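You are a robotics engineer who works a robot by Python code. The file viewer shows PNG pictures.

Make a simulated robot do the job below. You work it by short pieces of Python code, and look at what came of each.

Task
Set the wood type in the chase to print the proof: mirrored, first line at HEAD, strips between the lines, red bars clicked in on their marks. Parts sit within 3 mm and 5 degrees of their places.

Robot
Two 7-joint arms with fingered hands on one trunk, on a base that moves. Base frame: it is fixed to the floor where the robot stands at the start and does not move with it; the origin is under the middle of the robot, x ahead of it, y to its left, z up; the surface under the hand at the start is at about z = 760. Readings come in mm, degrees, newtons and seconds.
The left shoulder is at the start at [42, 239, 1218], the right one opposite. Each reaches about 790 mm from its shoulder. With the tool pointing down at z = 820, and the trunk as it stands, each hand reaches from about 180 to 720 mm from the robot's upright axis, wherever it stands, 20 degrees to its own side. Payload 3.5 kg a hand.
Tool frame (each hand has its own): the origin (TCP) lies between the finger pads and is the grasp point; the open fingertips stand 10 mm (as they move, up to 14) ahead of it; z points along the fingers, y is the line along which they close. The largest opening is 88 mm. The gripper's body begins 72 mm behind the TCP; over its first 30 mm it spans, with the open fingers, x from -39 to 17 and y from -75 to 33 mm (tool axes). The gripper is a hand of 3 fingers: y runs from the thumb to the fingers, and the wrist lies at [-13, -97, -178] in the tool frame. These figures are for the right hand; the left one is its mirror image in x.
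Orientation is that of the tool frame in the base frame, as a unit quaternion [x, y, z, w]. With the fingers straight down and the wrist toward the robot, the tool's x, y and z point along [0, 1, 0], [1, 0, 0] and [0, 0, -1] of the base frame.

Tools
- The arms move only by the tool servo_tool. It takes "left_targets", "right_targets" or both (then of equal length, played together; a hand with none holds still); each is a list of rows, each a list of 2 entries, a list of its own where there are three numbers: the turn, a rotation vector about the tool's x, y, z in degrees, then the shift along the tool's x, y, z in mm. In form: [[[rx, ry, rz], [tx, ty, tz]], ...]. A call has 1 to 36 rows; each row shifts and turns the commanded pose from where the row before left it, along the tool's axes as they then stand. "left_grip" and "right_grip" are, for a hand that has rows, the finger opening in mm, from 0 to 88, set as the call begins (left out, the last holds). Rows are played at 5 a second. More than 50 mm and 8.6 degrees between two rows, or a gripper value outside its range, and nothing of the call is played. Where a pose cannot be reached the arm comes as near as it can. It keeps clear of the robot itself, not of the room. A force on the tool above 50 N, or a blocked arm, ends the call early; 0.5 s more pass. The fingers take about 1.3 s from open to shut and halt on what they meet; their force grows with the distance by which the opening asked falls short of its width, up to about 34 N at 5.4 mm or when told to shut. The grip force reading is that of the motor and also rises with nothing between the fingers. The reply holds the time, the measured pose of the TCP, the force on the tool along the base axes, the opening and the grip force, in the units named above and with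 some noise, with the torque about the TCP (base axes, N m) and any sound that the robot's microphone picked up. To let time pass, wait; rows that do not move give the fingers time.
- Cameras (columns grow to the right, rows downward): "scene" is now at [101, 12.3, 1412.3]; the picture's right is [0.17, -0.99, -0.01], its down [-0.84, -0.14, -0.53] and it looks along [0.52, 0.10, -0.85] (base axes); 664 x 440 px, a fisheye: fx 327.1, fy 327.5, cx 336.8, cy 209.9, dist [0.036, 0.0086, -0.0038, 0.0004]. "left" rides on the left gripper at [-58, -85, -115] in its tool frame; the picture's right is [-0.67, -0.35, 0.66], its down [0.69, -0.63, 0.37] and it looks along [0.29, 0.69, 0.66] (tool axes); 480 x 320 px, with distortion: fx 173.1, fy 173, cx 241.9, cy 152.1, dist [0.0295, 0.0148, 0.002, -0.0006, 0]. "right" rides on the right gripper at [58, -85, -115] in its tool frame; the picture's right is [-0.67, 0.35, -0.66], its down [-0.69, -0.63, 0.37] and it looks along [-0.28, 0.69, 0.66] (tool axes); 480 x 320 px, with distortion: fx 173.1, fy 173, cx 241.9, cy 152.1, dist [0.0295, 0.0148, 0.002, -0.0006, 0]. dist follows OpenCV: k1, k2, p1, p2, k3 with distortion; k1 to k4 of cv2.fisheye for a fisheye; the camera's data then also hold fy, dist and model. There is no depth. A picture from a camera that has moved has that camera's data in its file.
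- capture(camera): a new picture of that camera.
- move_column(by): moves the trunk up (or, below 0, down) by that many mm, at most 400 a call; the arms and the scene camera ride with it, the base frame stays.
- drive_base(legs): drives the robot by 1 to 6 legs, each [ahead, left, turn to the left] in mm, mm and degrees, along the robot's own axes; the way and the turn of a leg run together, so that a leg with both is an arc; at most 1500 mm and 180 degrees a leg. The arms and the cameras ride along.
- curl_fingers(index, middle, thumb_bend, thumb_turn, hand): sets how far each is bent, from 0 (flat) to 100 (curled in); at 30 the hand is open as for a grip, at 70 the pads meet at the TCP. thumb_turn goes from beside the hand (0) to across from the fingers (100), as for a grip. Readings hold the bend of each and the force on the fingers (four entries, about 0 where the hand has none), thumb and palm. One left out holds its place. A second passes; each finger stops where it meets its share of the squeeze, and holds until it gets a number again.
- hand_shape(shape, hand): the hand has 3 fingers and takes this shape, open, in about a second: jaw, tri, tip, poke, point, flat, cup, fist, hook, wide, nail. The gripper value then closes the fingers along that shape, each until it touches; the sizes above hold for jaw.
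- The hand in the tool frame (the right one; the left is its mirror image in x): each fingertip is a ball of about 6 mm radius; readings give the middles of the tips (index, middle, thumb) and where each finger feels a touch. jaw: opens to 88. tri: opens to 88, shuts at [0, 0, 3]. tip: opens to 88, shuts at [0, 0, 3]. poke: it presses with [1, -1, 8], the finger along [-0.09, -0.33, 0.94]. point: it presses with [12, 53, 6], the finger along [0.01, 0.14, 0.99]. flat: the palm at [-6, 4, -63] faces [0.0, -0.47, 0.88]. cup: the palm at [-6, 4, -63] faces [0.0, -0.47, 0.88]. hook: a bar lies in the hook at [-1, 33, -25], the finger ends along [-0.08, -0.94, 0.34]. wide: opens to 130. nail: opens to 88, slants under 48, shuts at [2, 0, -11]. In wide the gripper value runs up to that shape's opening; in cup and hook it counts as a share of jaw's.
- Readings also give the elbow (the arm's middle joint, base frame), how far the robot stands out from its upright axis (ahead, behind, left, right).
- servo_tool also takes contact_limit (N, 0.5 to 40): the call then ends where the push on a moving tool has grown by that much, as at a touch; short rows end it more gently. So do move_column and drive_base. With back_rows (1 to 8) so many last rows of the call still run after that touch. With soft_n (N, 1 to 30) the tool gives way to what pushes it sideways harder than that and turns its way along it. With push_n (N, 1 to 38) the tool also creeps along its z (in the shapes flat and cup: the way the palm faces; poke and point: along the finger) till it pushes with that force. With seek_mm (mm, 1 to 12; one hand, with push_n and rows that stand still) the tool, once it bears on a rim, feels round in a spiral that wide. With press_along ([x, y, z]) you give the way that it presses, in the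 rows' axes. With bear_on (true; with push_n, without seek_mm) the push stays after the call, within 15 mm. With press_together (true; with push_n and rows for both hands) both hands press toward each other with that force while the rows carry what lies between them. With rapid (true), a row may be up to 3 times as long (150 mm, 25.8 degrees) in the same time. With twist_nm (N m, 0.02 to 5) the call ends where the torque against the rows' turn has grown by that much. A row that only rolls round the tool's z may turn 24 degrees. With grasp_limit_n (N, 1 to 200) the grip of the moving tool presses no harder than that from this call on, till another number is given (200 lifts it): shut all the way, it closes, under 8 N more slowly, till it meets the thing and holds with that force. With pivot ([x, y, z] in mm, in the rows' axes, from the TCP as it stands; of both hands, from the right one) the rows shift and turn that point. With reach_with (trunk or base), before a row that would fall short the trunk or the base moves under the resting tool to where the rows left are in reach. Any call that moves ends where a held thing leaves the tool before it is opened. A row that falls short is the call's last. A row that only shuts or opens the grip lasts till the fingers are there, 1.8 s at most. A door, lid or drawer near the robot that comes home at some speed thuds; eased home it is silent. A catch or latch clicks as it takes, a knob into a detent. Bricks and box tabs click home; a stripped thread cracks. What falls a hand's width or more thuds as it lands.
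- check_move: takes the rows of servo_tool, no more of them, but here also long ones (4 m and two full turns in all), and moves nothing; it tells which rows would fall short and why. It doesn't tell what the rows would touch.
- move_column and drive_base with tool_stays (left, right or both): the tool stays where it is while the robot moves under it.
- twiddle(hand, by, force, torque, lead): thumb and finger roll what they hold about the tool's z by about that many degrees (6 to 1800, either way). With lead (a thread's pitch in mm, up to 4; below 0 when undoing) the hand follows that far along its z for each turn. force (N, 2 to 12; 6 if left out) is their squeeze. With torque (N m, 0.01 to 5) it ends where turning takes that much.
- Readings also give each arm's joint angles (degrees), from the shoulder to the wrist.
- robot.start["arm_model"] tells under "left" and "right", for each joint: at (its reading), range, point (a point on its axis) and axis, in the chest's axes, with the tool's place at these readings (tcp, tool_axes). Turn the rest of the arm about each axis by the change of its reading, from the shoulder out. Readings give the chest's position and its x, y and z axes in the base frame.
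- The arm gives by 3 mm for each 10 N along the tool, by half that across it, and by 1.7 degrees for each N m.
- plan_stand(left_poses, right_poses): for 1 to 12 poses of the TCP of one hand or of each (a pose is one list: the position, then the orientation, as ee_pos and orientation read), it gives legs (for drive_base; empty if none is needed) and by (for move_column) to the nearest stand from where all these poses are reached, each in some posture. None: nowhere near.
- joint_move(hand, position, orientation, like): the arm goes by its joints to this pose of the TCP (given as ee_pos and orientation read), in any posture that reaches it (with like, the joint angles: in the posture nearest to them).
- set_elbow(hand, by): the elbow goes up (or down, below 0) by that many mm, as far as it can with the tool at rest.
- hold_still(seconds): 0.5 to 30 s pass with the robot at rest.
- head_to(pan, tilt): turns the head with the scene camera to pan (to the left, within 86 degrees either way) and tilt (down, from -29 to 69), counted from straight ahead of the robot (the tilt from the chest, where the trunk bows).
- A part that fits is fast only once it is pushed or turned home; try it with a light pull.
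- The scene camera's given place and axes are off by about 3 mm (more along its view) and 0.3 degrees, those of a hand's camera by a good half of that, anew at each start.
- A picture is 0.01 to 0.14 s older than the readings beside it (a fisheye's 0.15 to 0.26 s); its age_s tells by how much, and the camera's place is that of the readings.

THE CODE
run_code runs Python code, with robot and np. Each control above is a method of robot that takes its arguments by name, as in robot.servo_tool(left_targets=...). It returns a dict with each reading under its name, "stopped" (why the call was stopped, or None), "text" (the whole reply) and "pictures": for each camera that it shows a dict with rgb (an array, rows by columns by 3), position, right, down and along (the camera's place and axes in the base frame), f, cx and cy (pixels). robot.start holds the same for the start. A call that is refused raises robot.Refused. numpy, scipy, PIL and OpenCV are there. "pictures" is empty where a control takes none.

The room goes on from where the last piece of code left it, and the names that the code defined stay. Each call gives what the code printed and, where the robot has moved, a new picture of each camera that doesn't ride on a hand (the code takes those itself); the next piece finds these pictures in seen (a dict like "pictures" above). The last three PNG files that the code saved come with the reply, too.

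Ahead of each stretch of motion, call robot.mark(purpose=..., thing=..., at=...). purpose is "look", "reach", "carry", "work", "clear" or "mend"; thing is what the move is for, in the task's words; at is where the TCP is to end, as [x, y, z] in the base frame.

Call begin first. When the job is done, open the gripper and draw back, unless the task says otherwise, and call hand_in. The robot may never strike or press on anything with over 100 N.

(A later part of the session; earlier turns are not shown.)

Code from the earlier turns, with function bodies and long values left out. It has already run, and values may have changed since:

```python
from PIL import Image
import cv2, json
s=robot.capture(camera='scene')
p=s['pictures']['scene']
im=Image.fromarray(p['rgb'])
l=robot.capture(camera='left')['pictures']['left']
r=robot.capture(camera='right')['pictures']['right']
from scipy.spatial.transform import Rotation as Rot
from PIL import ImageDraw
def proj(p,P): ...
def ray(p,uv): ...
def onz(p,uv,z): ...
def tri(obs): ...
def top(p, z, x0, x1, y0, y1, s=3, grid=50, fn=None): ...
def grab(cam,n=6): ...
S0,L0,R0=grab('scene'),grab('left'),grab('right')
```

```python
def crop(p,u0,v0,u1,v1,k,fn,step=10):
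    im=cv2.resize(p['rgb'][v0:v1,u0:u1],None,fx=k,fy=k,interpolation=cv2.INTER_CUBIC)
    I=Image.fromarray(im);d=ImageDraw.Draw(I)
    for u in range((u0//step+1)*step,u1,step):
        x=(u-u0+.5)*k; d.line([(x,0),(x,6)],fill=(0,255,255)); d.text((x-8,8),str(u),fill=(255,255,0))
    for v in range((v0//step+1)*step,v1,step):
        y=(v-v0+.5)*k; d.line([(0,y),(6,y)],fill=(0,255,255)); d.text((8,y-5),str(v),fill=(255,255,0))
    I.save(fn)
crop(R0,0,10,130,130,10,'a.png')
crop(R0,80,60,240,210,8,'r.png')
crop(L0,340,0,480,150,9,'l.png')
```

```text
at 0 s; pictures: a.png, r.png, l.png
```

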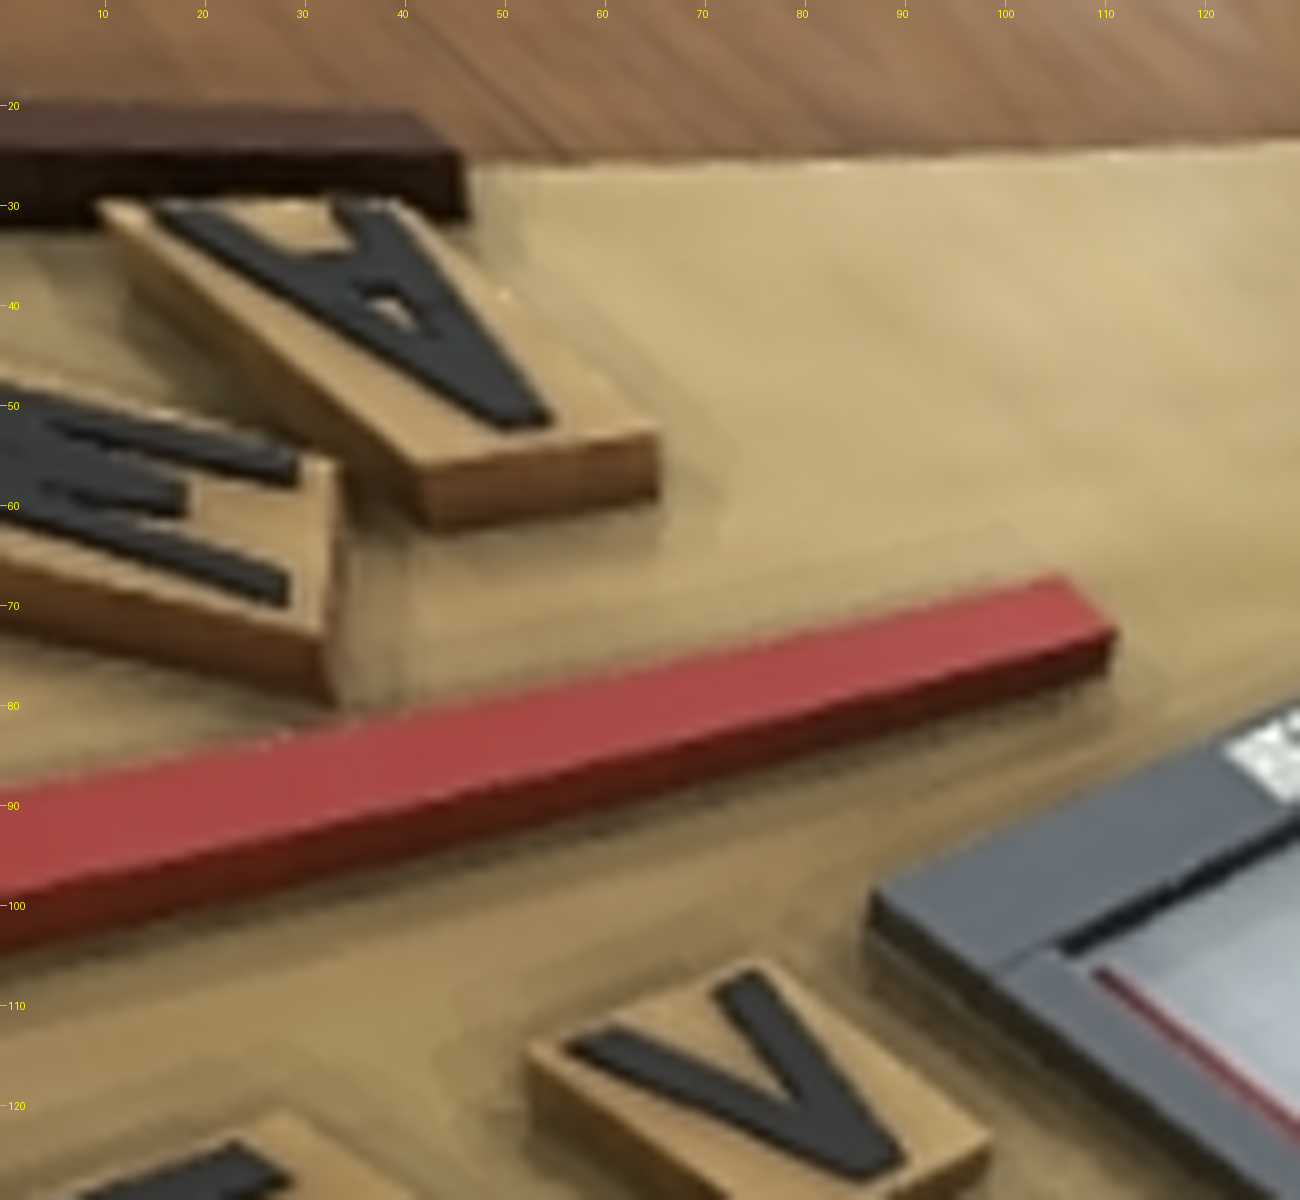

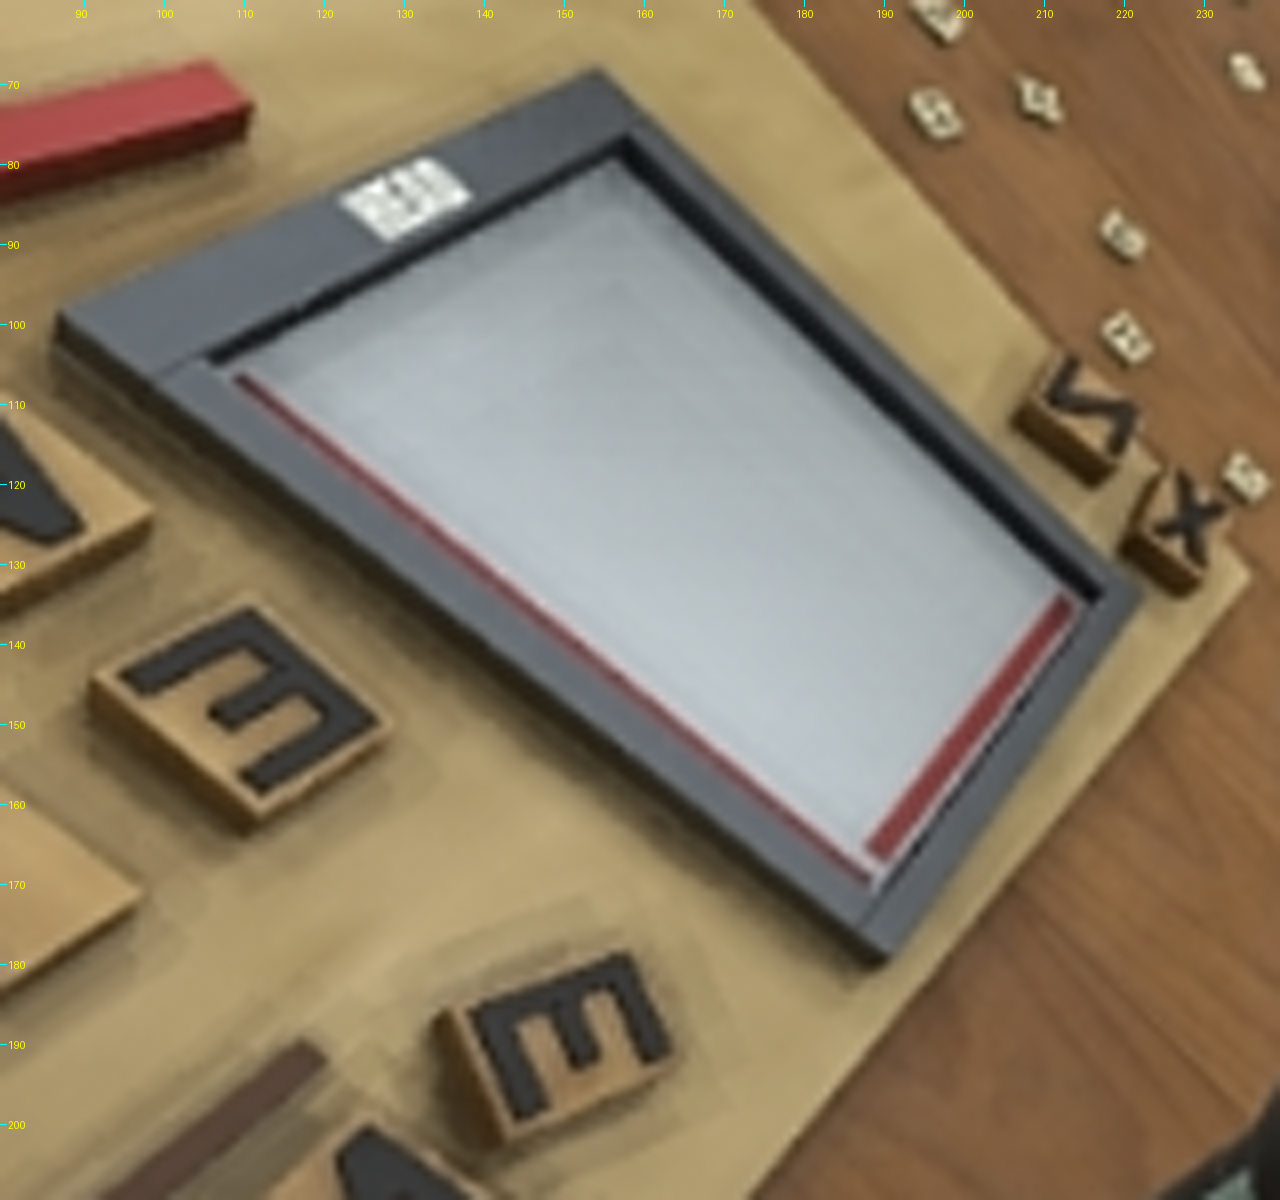

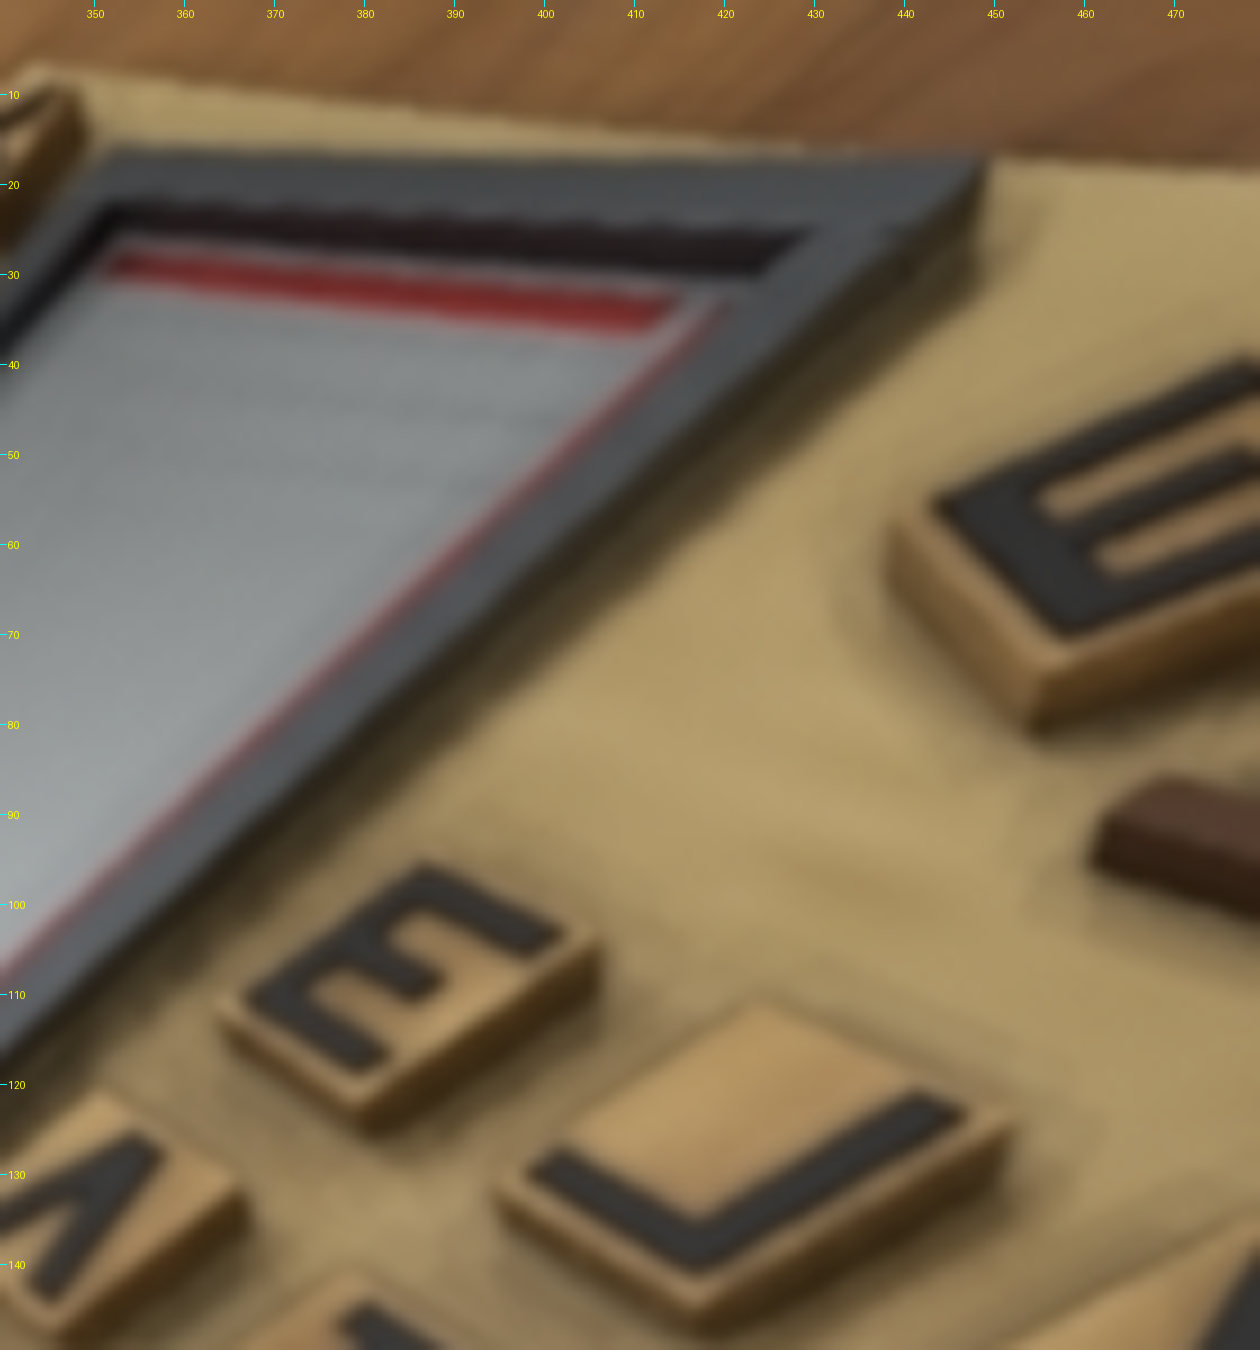

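```python
def cp(u0,v0,k): return lambda X,Y: np.array([u0+X/k-.5,v0+Y/k-.5])
a=cp(80,60,8);b=cp(340,0,9);c=cp(0,10,10)
for n,ua,ub in [('chase nr',a(890,958),b(992,157)),('chase fr',a(1143,595),b(112,150)),('E nl',a(90,680),b(358,1100)),('E nr',a(260,812),b(603,935)),('E fl',a(247,595),b(215,1010)),
  ('mark n',a(876,854),b(665,316)),('mark f',a(1070,597),b(112,265)),('inner nr',a(872,893),b(815,228)),('inner fr',a(1103,597),b(110,203)),('board fr',a(1252,573),b(35,65)),('strip',a(303,1040),b(1105,815)),('strip',a(328,1060),b(1165,778)),('E2',a(445,1005),b(897,515)),('Eface',a(250,607),b(240,998)),('Eface',a(380,718),b(425,863))]:
    print(n,*[np.round(x,1) for x in tri([(R0,ua),(L0,ub)])])
def height(p,ut,ub,ztop):
    T=onz(p,ut,ztop)[0]
    zs=np.arange(ztop-40,ztop,.1); e=[np.linalg.norm(proj(p,[T[0],T[1],z])-ub) for z in zs]
    return T.round(1),round(ztop-zs[np.argmin(e)],1),round(min(e),2)
print('A',height(R0,c(658,432),c(658,497),778),height(R0,c(422,465),c(425,530),778))
print('bar',height(R0,c(1115,628),c(1108,672),775))
print('strip',height(R0,c(462,152),c(467,220),775))
print('chase out',height(R0,c(876,888),c(870,930),775))
print('chase in',height(R0,a(627,133),a(620,160),775))
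print('A size',onz(R0,[c(658,432),c(422,465),c(97,203),c(400,200)],778).round(1))
print('bar',onz(R0,[c(1115,628),c(1060,575)],775).round(1))
print('strip',onz(R0,[c(462,152),c(412,112)],775).round(1))
```

```text
chase nr [580.7 -89.5 790.8] [[-0.3  0.5]
 [-1.1 -0.2]]
chase fr [768.  -83.1 789.5] [[-0.2  0.3]
 [-0.4 -0.2]]
E nl [512.8  90.6 786.4] [[-0.2  0.2]
 [-0.3 -0.2]]
E nr [509.4  47.6 788. ] [[-0.6  0.8]
 [-1.2 -0.4]]
E fl [548.4  88.6 786.8] [[-0.4  0.5]
 [-0.6 -0.3]]
mark n [612.6 -68.9 776.5] [[-0.3  0.4]
 [-0.7 -0.2]]
mark f [749.8 -63.6 777.6] [[-0.4  0.5]
 [-0.7 -0.4]]
inner nr [590.6 -72.4 795.5] [[-0.3  0.4]
 [-0.8 -0.2]]
inner fr [755.8 -71.9 786.4] [[-0.1  0.1]
 [-0.2 -0.1]]
board fr [ 843.7 -118.9  773.2] [[-0.3  0.4]
 [-0.6 -0.3]]
strip [477.6   4.4 783.9] [[-0.6  0.8]
 [-1.5 -0.4]]
strip [477.   -2.4 784.4] [[-0.6  0.8]
 [-1.6 -0.4]]
E2 [501.3  -6.8 826.8] [[ 4.  -7.1]
 [14.   1. ]]
Eface [545.2  85.3 789.7] [[-0.4  0.5]
 [-0.6 -0.3]]
Eface [542.6  48.2 789.8] [[-0.6  0.7]
 [-1.  -0.4]]
A (array([627.8, 253.6, 778. ]), np.float64(17.5), np.float64(0.22)) (array([591.6, 254.6, 778. ]), np.float64(16.0), np.float64(0.73))
bar (array([667.4, 198.5, 775. ]), np.float64(15.0), np.float64(0.33))
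strip (array([649.4, 308.7, 775. ]), np.float64(15.3), np.float64(0.45))
chase out (array([582.9, 167.6, 775. ]), np.float64(15.0), np.float64(0.03))
chase in (array([763.2, 152. , 775. ]), np.float64(12.9), np.float64(0.76))
A size [[627.8 253.6 778. ]
 [591.6 254.6 778. ]
 [593.1 300.5 778. ]
 [630.6 298.6 778. ]]
bar [[667.4 198.5 775. ]
 [668.2 212.1 775. ]]
strip [[649.4 308.7 775. ]
 [649.  316.  775. ]]
at 0 s; pictures: none, as the robot has not moved
```

```python
from scipy.optimize import least_squares
AM=robot.start['arm_model']
def rodr(a,t):
    K=np.array([[0,-a[2],a[1]],[a[2],0,-a[0]],[-a[1],a[0],0]]);return np.eye(3)+np.sin(t)*K+(1-np.cos(t))*K@K
AMN={h:dict(ax=np.array(AM[h]['axis'])/np.linalg.norm(AM[h]['axis'],axis=1)[:,None],pt=np.array(AM[h]['point']),at=np.array(AM[h]['at']),rg=np.array(AM[h]['range']),tcp=np.array(AM[h]['tcp']),R=Rot.from_matrix(np.array(AM[h]['tool_axes']).T).as_matrix()) for h in AM}
def fk(h,q,full=False):
    m=AMN[h];R=np.eye(3);t=np.zeros(3);P=[];A=[]
    for i in range(7):
        P.append(R@m['pt'][i]+t);A.append(R@m['ax'][i])
        Ri=rodr(m['ax'][i],np.radians(q[i]-m['at'][i]))
        t=t+R@(m['pt'][i]-Ri@m['pt'][i]);R=R@Ri
    if full: return R@m['tcp']+t,R@m['R'],np.array(P),np.array(A)
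    return R@m['tcp']+t,R@m['R']
def ik(h,pos,R,q0,it=60):
    m=AMN[h];q=np.array(q0,float)
    for k in range(it):
        p_,R_,P,A=fk(h,q,True)
        e=np.r_[pos-p_,200*Rot.from_matrix(R@R_.T).as_rotvec()]
        if np.linalg.norm(e)<0.3: break
        J=np.vstack([np.cross(A,p_-P).T,200*A.T])
        n=np.linalg.norm(e); 
        if n>80: e=e*80/n
        w=np.ones(7)
        for _ in range(3):
            Jw=J*w; dq=w*(Jw.T@np.linalg.solve(Jw@Jw.T+100*np.eye(6),e))
            qn=q+np.degrees(dq); bad=((qn<m['rg'][:,0]+2)&(dq<0))|((qn>m['rg'][:,1]-2)&(dq>0))
            if not bad.any(): break
            w[bad]=0
        q=np.clip(qn,m['rg'][:,0]+2,m['rg'][:,1]-2)
    return q,np.linalg.norm(e)
def Rdown(yaw):
    # yaw: direction of tool y (thumb->fingers) in the base frame, degrees
    c_,s_=np.cos(np.radians(yaw)),np.sin(np.radians(yaw))
    y=np.array([c_,s_,0]);z=np.array([0,0,-1.]);return np.stack([np.cross(y,z),y,z],1)
CP=np.array(robot.start['chest position']);CA=np.array(robot.start['chest axes']).T
import time
t0=time.time()
for h in ['right','left']:
  sg=1 if h=='left' else -1
  for (x,y) in [(350,0),(350,200*sg),(500,-150*sg),(500,0),(500,200*sg),(620,-100*sg),(620,0),(620,200*sg),(700,0),(700,200*sg)]:
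    res=[]
    for dr in (1,-1):
        q=AMN[h]['at'].copy();last=None
        for yaw in np.arange(0,230,10)*dr:
            q,e=ik(h,CA.T@(np.array([x,y,785.])-CP),CA.T@Rdown(yaw),q)
            if e>1:
                if last is None and abs(yaw)<60: continue
                break
            last=yaw
        res.append(last)
    print(h,x,y,res)
print(time.time()-t0)
```

```text
right 350 0 [np.int64(220), np.int64(-70)]
right 350 -200 [np.int64(220), np.int64(-110)]
right 500 150 [np.int64(70), np.int64(0)]
right 500 0 [np.int64(110), np.int64(-70)]
right 500 -200 [np.int64(130), np.int64(-130)]
right 620 100 [None, None]
right 620 0 [np.int64(30), np.int64(0)]
right 620 -200 [np.int64(50), np.int64(-60)]
right 700 0 [None, None]
right 700 -200 [None, None]
left 350 0 [np.int64(70), np.int64(-220)]
left 350 200 [np.int64(110), np.int64(-220)]
left 500 -150 [np.int64(10), np.int64(-70)]
left 500 0 [np.int64(70), np.int64(-110)]
left 500 200 [np.int64(130), np.int64(-130)]
left 620 -100 [None, None]
left 620 0 [np.int64(0), np.int64(-30)]
left 620 200 [np.int64(60), np.int64(-50)]
left 700 0 [None, None]
left 700 200 [None, None]
9.257153749465942
at 0 s; pictures: none, as the robot has not moved
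```

```python
def quat(R): return Rot.from_matrix(R).as_quat().tolist()
for (x,y,yaw) in [(620,-200,0),(700,-200,0),(750,-200,0),(800,-200,0),(900,-200,0),(620,-200,90),(700,-200,90),(800,-200,90),(620,-200,-90),(700,-200,-90),(500,-200,180),(600,-200,180)]:
    r_=robot.plan_stand(right_poses=[[x,y,785]+quat(Rdown(yaw))])
    print(x,y,yaw,{k:v for k,v in r_.items() if k not in('pictures',)})
```

```text
620 -200 0 {'stopped': None, 'text': 'legs: []\nby: -100.0', 'legs': [], 'by': -100.0}
700 -200 0 {'stopped': None, 'text': 'legs: []\nby: -200.0', 'legs': [], 'by': -200.0}
750 -200 0 {'stopped': None, 'text': 'legs: [[75.0, 0.0, 0.0]]\nby: -200.0', 'legs': [[75.0, 0.0, 0.0]], 'by': -200.0}
800 -200 0 {'stopped': None, 'text': 'legs: [[150.0, 0.0, 0.0]]\nby: -200.0', 'legs': [[150.0, 0.0, 0.0]], 'by': -200.0}
900 -200 0 {'stopped': None, 'text': 'legs: [[150.0, 0.0, 0.0], [0.0, 0.0, 15.0]]\nby: -200.0', 'legs': [[150.0, 0.0, 0.0], [0.0, 0.0, 15.0]], 'by': -200.0}
620 -200 90 {'stopped': None, 'text': 'legs: [[75.0, 0.0, 0.0]]\nby: -200.0', 'legs': [[75.0, 0.0, 0.0]], 'by': -200.0}
700 -200 90 {'stopped': None, 'text': 'legs: [[150.0, 0.0, 0.0]]\nby: -200.0', 'legs': [[150.0, 0.0, 0.0]], 'by': -200.0}
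800 -200 90 {'stopped': None, 'text': 'legs: [[150.0, 0.0, 0.0], [0.0, 0.0, 30.0]]\nby: -200.0', 'legs': [[150.0, 0.0, 0.0], [0.0, 0.0, 30.0]], 'by': -200.0}
620 -200 -90 {'stopped': None, 'text': 'legs: [[75.0, 0.0, 0.0]]\nby: -200.0', 'legs': [[75.0, 0.0, 0.0]], 'by': -200.0}
700 -200 -90 {'stopped': None, 'text': 'legs: [[150.0, 0.0, 0.0]]\nby: -200.0', 'legs': [[150.0, 0.0, 0.0]], 'by': -200.0}
500 -200 180 {'stopped': None, 'text': 'legs: []\nby: -200.0', 'legs': [], 'by': -200.0}
600 -200 180 {'stopped': None, 'text': 'legs: [[150.0, 0.0, 0.0]]\nby: -200.0', 'legs': [[150.0, 0.0, 0.0]], 'by': -200.0}
at 0 s; pictures: scene
```

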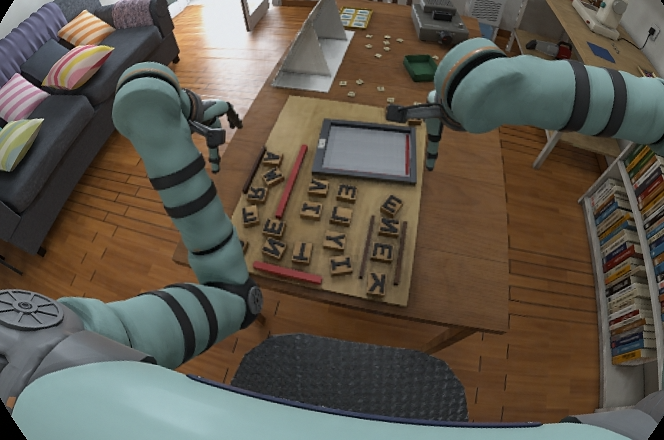

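```python
robot.mark(purpose='look',thing='the way to the proof',at=[430,260,1020])
r_=robot.head_to(pan=55,tilt=48)
print(r_['text'])
S1=grab('scene',3)
top(S1,0,-900,1900,-400,2400,s=0.45,grid=200,fn='a.png')
```

```text
time: 1.5
left_ee_pos: [430.7, 260.2, 1020.2]
left_orientation: [0.707, 0.707, -0.001, -0.001]
left_ft_force: [-1.1, 0.6, 1.0]
left_torque: [0.01, -0.02, -0.01]
left_finger_gap: 88.0
left_grasp_force: 0.2
left_shape: jaw
left_bend: [30.0, 30.0, 30.0, 97.0]
left_finger forces: [0.0, 0.1, 0.0, 0.0, 0.1, 0.0]
left_fingertips: [[-5.2, 48.1, 2.7], [9.3, 49.7, 2.5], [-0.1, -49.9, 0.8]]
left_joint angles: [32.4, -8.3, 22.2, 132.1, 65.6, -164.0, 55.2]
left_elbow: [194.4, 188.7, 963.4]
right_ee_pos: [461.6, -66.6, 1051.5]
right_orientation: [0.708, 0.706, -0.001, -0.001]
right_ft_force: [-0.2, 0.0, 0.1]
right_torque: [-0.01, -0.01, 0.0]
right_finger_gap: 87.5
right_grasp_force: 0.0
right_shape: jaw
right_bend: [30.0, 30.0, 30.0, 97.0]
right_finger forces: [0.0, 0.0, 0.0, 0.0, 0.0, 0.0]
right_fingertips: [[5.4, 48.8, 1.3], [-9.4, 49.8, 2.8], [-0.5, -50.6, 1.6]]
right_joint angles: [92.5, 49.5, -80.1, 119.0, 86.8, -98.6, 123.8]
right_elbow: [328.1, -361.3, 1272.8]
trunk travel left (down, up): [-293.0, 161.0]
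robot x, y, heading: [-1.0, -0.3, 0.1]
stands out: [527.0, 230.0, 329.0, 423.0]
chest position: [-5.8, -1.1, 1217.3]
chest axes: [[0.9973, 0.0, -0.0731], [0.0, 1.0, 0.0], [0.0731, 0.0, 0.9973]]
head pan, tilt: [54.9, 48.0]
at 2 s; pictures: scene, a.png
```

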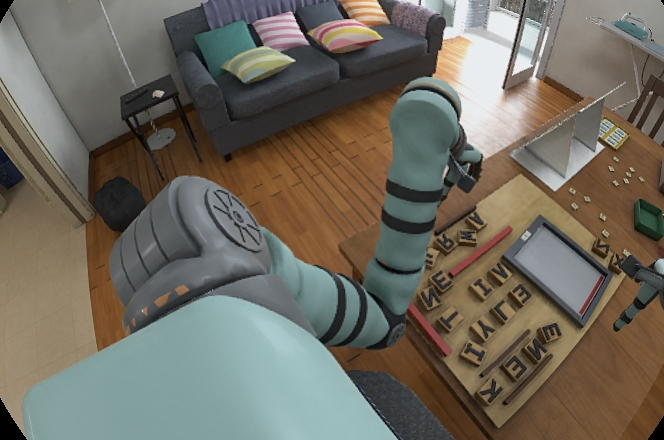

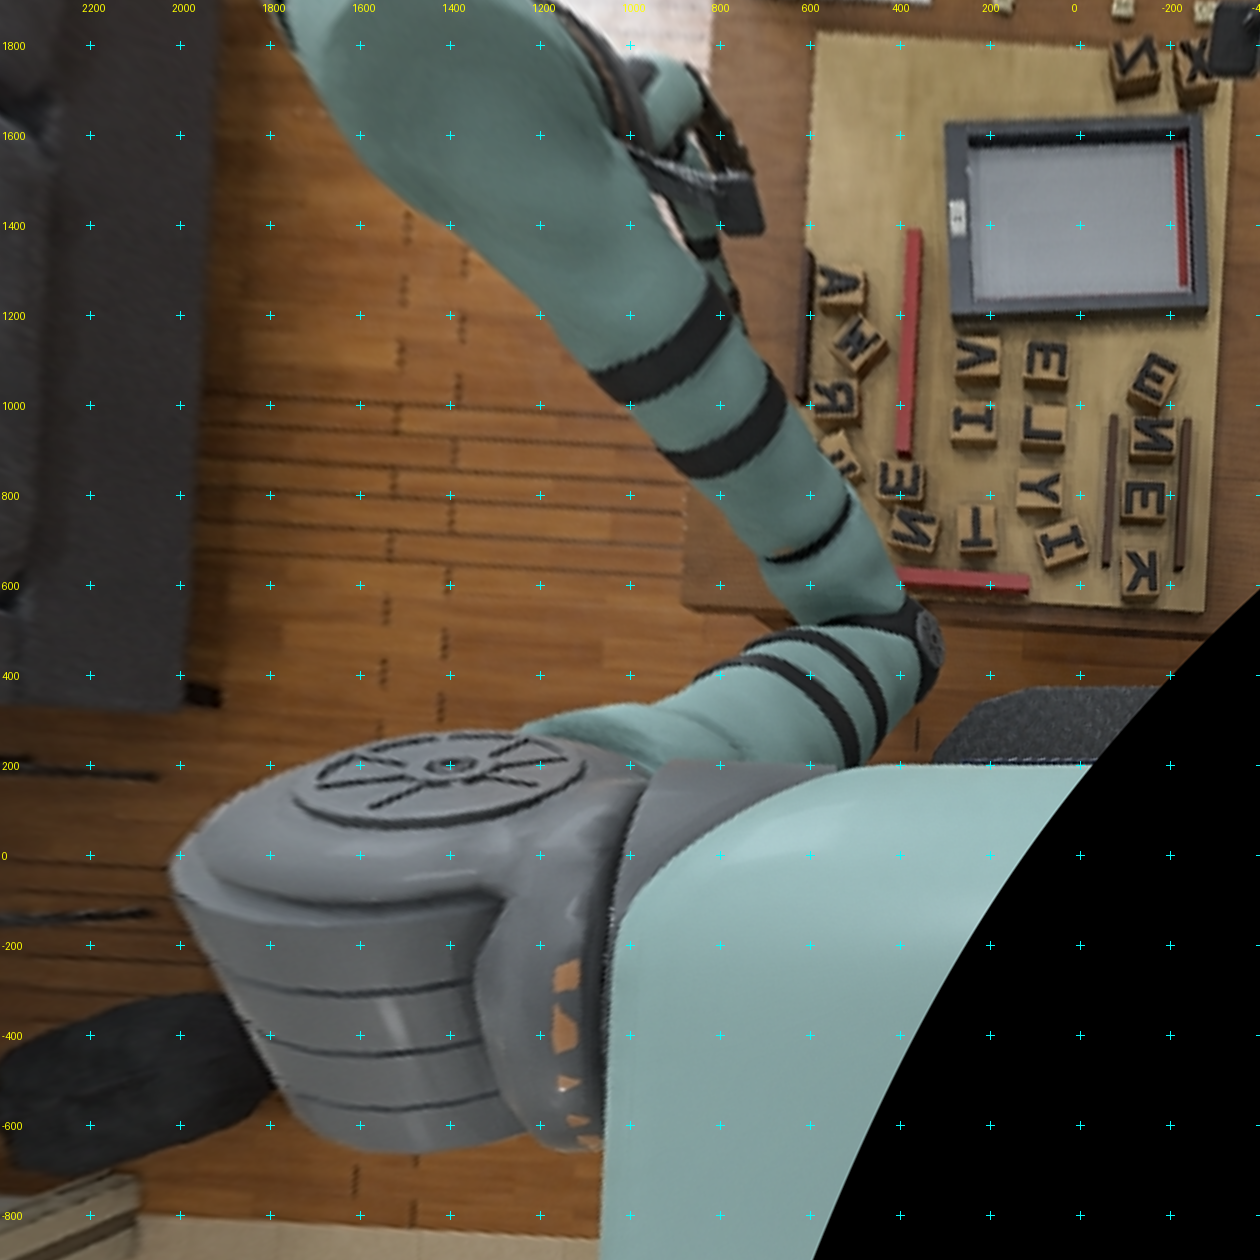

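```python
print(S0['position'],S1['position'])
c0,c1=S0['position'],S1['position']
for z in range(100,800,100):
    k0=(c0[2]-z)/c0[2];k1=(c1[2]-z)/c1[2]
    print(z,c0[0]+(329-c0[0])*k0,c1[0]+(373-c1[0])*k1, 'ywidth',c0[1]+(472-c0[1])*k0,c0[1]+(-528-c0[1])*k0)
top(S1,760,200,1400,-400,600,s=1.1,grid=100,fn='a.png')
crop(S1,300,200,500,440,5,'l.png')
```

```text
[ 101.    12.3 1412.3] [  75.1   64.4 1422.4]
100 312.8561212207038 352.05652418447687 ywidth 439.4502584436734 -489.7432556822204
200 296.7122424414076 331.11304836895386 ywidth 406.90051688734684 -451.4865113644409
300 280.56836366211144 310.1695725534308 ywidth 374.3507753310203 -413.22976704666144
400 264.42448488281525 289.22609673790777 ywidth 341.8010337746938 -374.9730227288819
500 248.28060610351906 268.2826209223847 ywidth 309.2512922183672 -336.7162784111024
600 232.13672732422287 247.33914510686165 ywidth 276.70155066204063 -298.4595340933229
700 215.99284854492672 226.3956692913386 ywidth 244.1518091057141 -260.2027897755434
at 2 s; pictures: a.png, l.png
```

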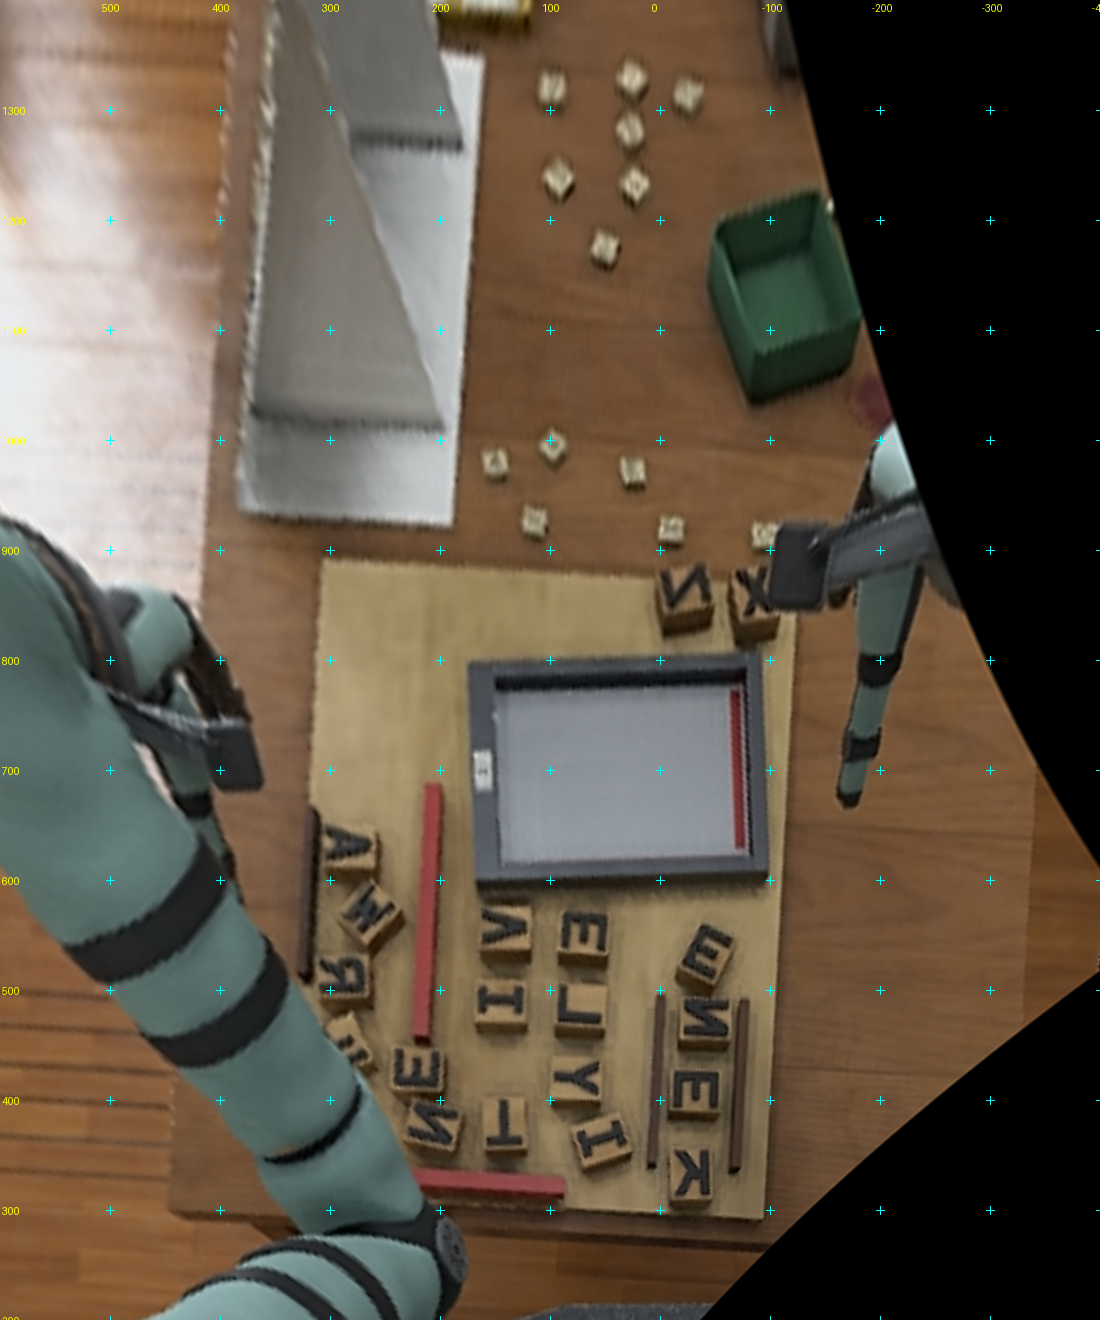

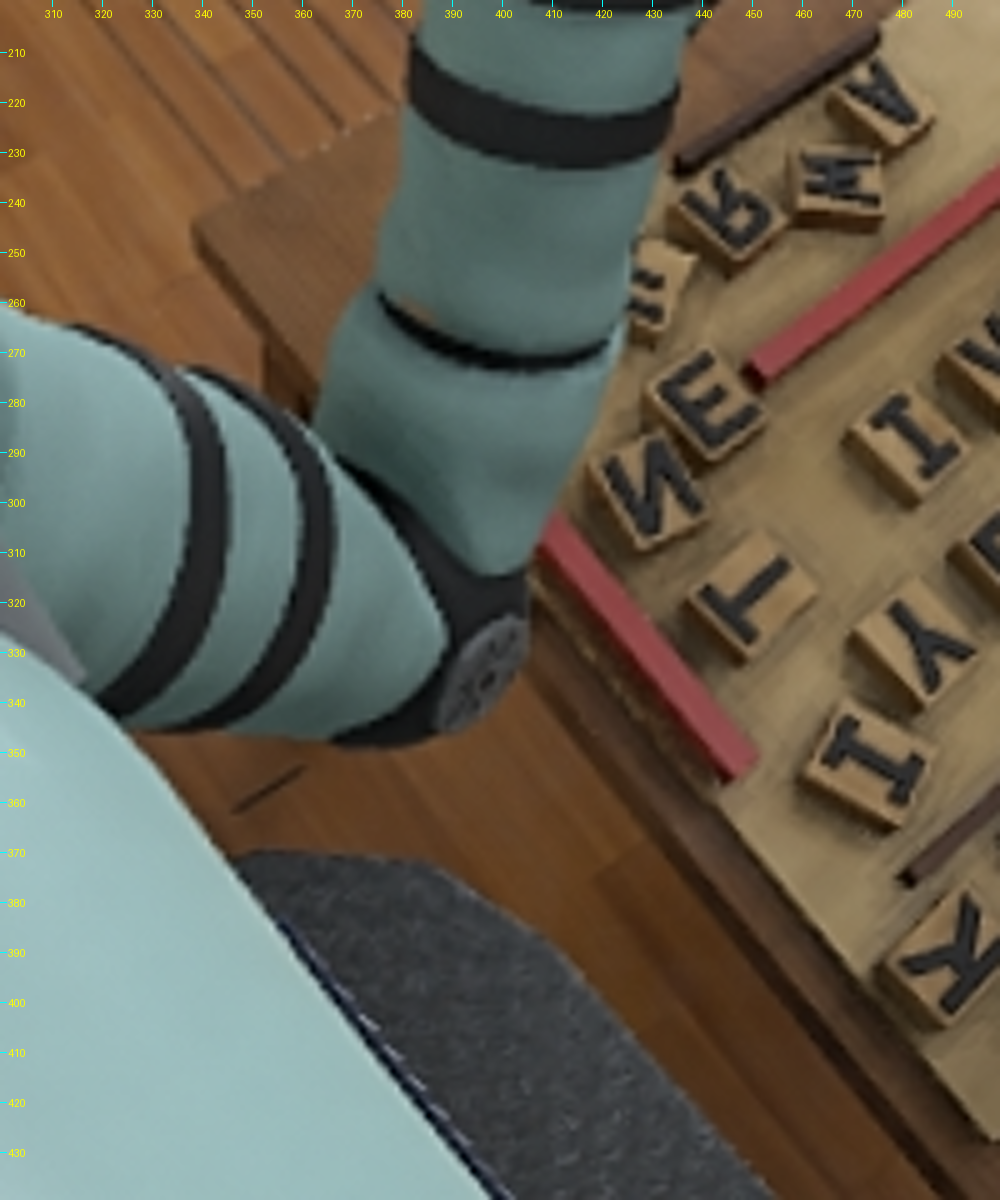

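```python
def brief(r_,h='right'):
    print('t',r_['time'],'stop',r_['stopped'],'pos',r_[h+'_ee_pos'],'F',r_[h+'_ft_force'],'gap',r_[h+'_finger_gap'],'gf',r_[h+'_grasp_force'],'ff',r_[h+'_finger forces'],'q',r_[h+'_joint angles'])
robot.mark(purpose='look',thing='the proof',at=[823,448,1051])
r_=robot.drive_base(legs=[[0,700,0],[495,503,-60]])
print(r_['text'])
r_=robot.head_to(pan=-15,tilt=46)
S2=grab('scene',5)
Image.fromarray(S2['rgb']).resize((1328,880),Image.LANCZOS).save('a.png')
```

```text
time: 9.3
left_ee_pos: [1091.5, 607.7, 1019.6]
left_orientation: [0.97, 0.243, 0.0, -0.002]
left_ft_force: [0.0, 0.2, -0.1]
left_torque: [0.02, -0.04, -0.02]
left_finger_gap: 88.0
left_grasp_force: 0.1
left_shape: jaw
left_bend: [30.0, 30.0, 30.0, 97.0]
left_finger forces: [0.0, 0.0, 0.0, 0.0, 0.1, 0.0]
left_fingertips: [[-5.2, 48.1, 2.7], [9.3, 49.7, 2.5], [-0.1, -49.9, 0.8]]
left_joint angles: [32.2, -8.2, 22.1, 132.2, 65.6, -163.8, 55.2]
left_elbow: [918.1, 783.8, 959.0]
right_ee_pos: [820.5, 425.7, 1051.5]
right_orientation: [0.97, 0.242, 0.0, -0.002]
right_ft_force: [0.7, 0.0, 0.3]
right_torque: [-0.01, 0.01, -0.01]
right_finger_gap: 87.6
right_grasp_force: 0.0
right_shape: jaw
right_bend: [30.0, 30.0, 30.0, 97.0]
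right_finger forces: [0.0, 0.1, 0.0, 0.0, 0.0, 0.0]
right_fingertips: [[5.4, 48.8, 1.3], [-9.4, 49.8, 2.8], [-0.5, -50.6, 1.6]]
right_joint angles: [92.5, 49.4, -80.1, 119.0, 86.8, -98.6, 123.8]
right_elbow: [496.4, 408.7, 1275.0]
trunk travel left (down, up): [-293.0, 161.0]
robot x, y, heading: [659.7, 862.2, -61.9]
stands out: [528.0, 243.0, 330.0, 422.0]
chest position: [657.6, 869.1, 1217.0]
chest axes: [[0.4697, -0.8797, -0.0738], [0.8821, 0.471, -0.0004], [0.0351, -0.0649, 0.9973]]
head pan, tilt: [54.9, 48.0]
cut short: leg 2
at 11 s; pictures: scene, a.png
```

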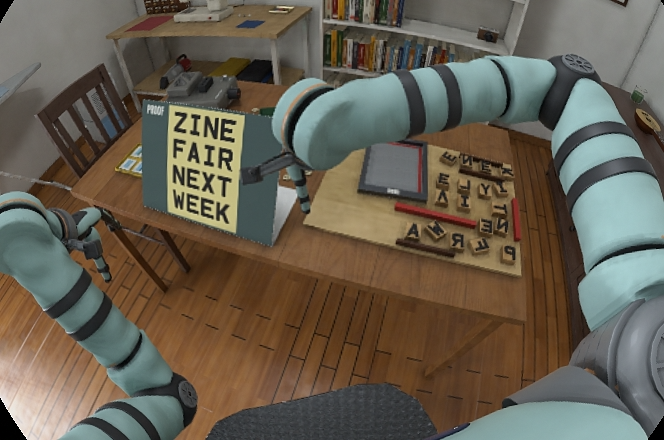

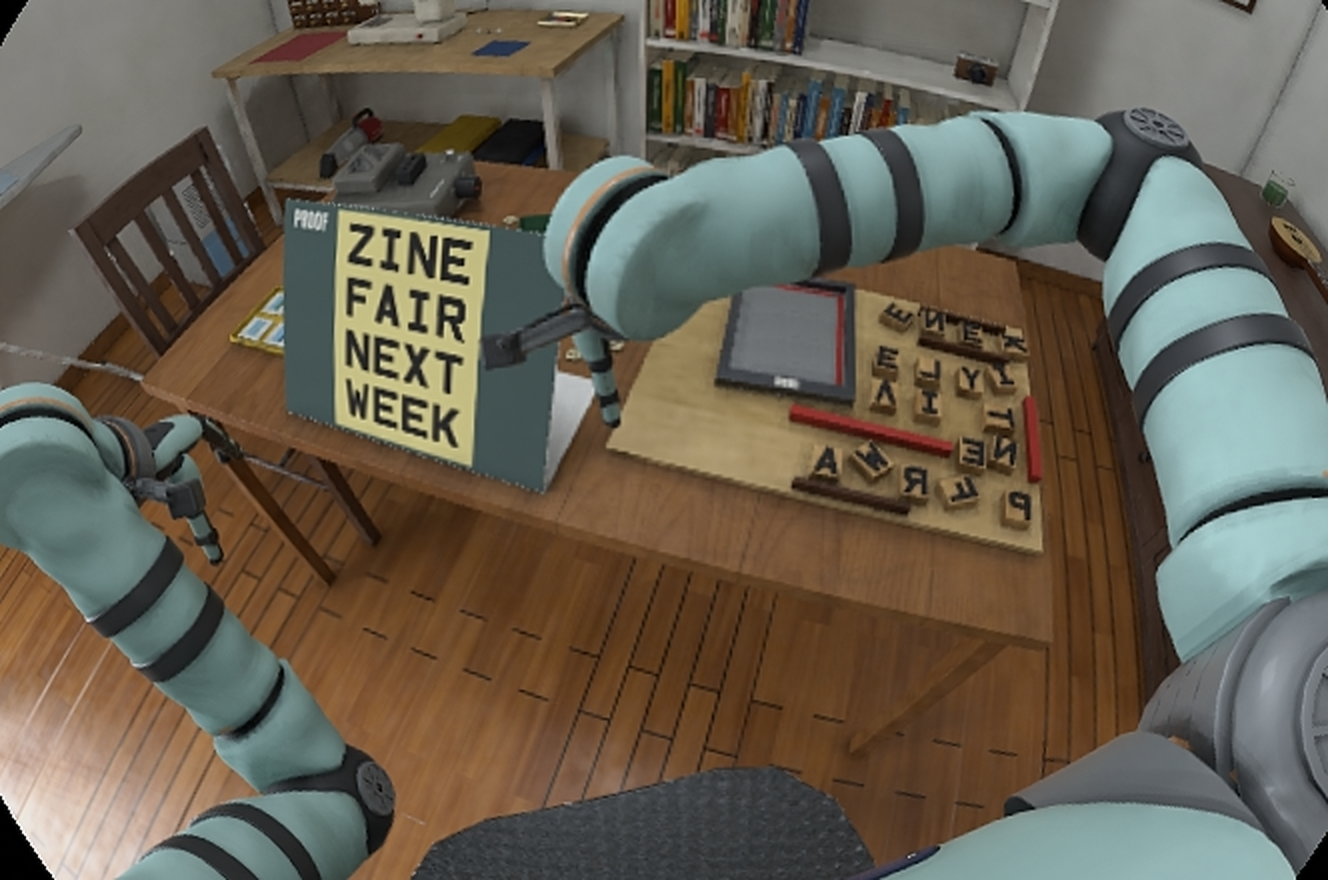

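```python
R2=grab('right',5)
top(R0,788,290,880,-130,340,s=2.4,grid=25,fn='r.png')
top(L0,788,290,880,-130,340,s=2.4,grid=25,fn='l.png')
top(R2,788,290,880,-130,340,s=2.4,grid=25,fn='a.png')
```

```text
at 11 s; pictures: r.png, l.png, a.png
```

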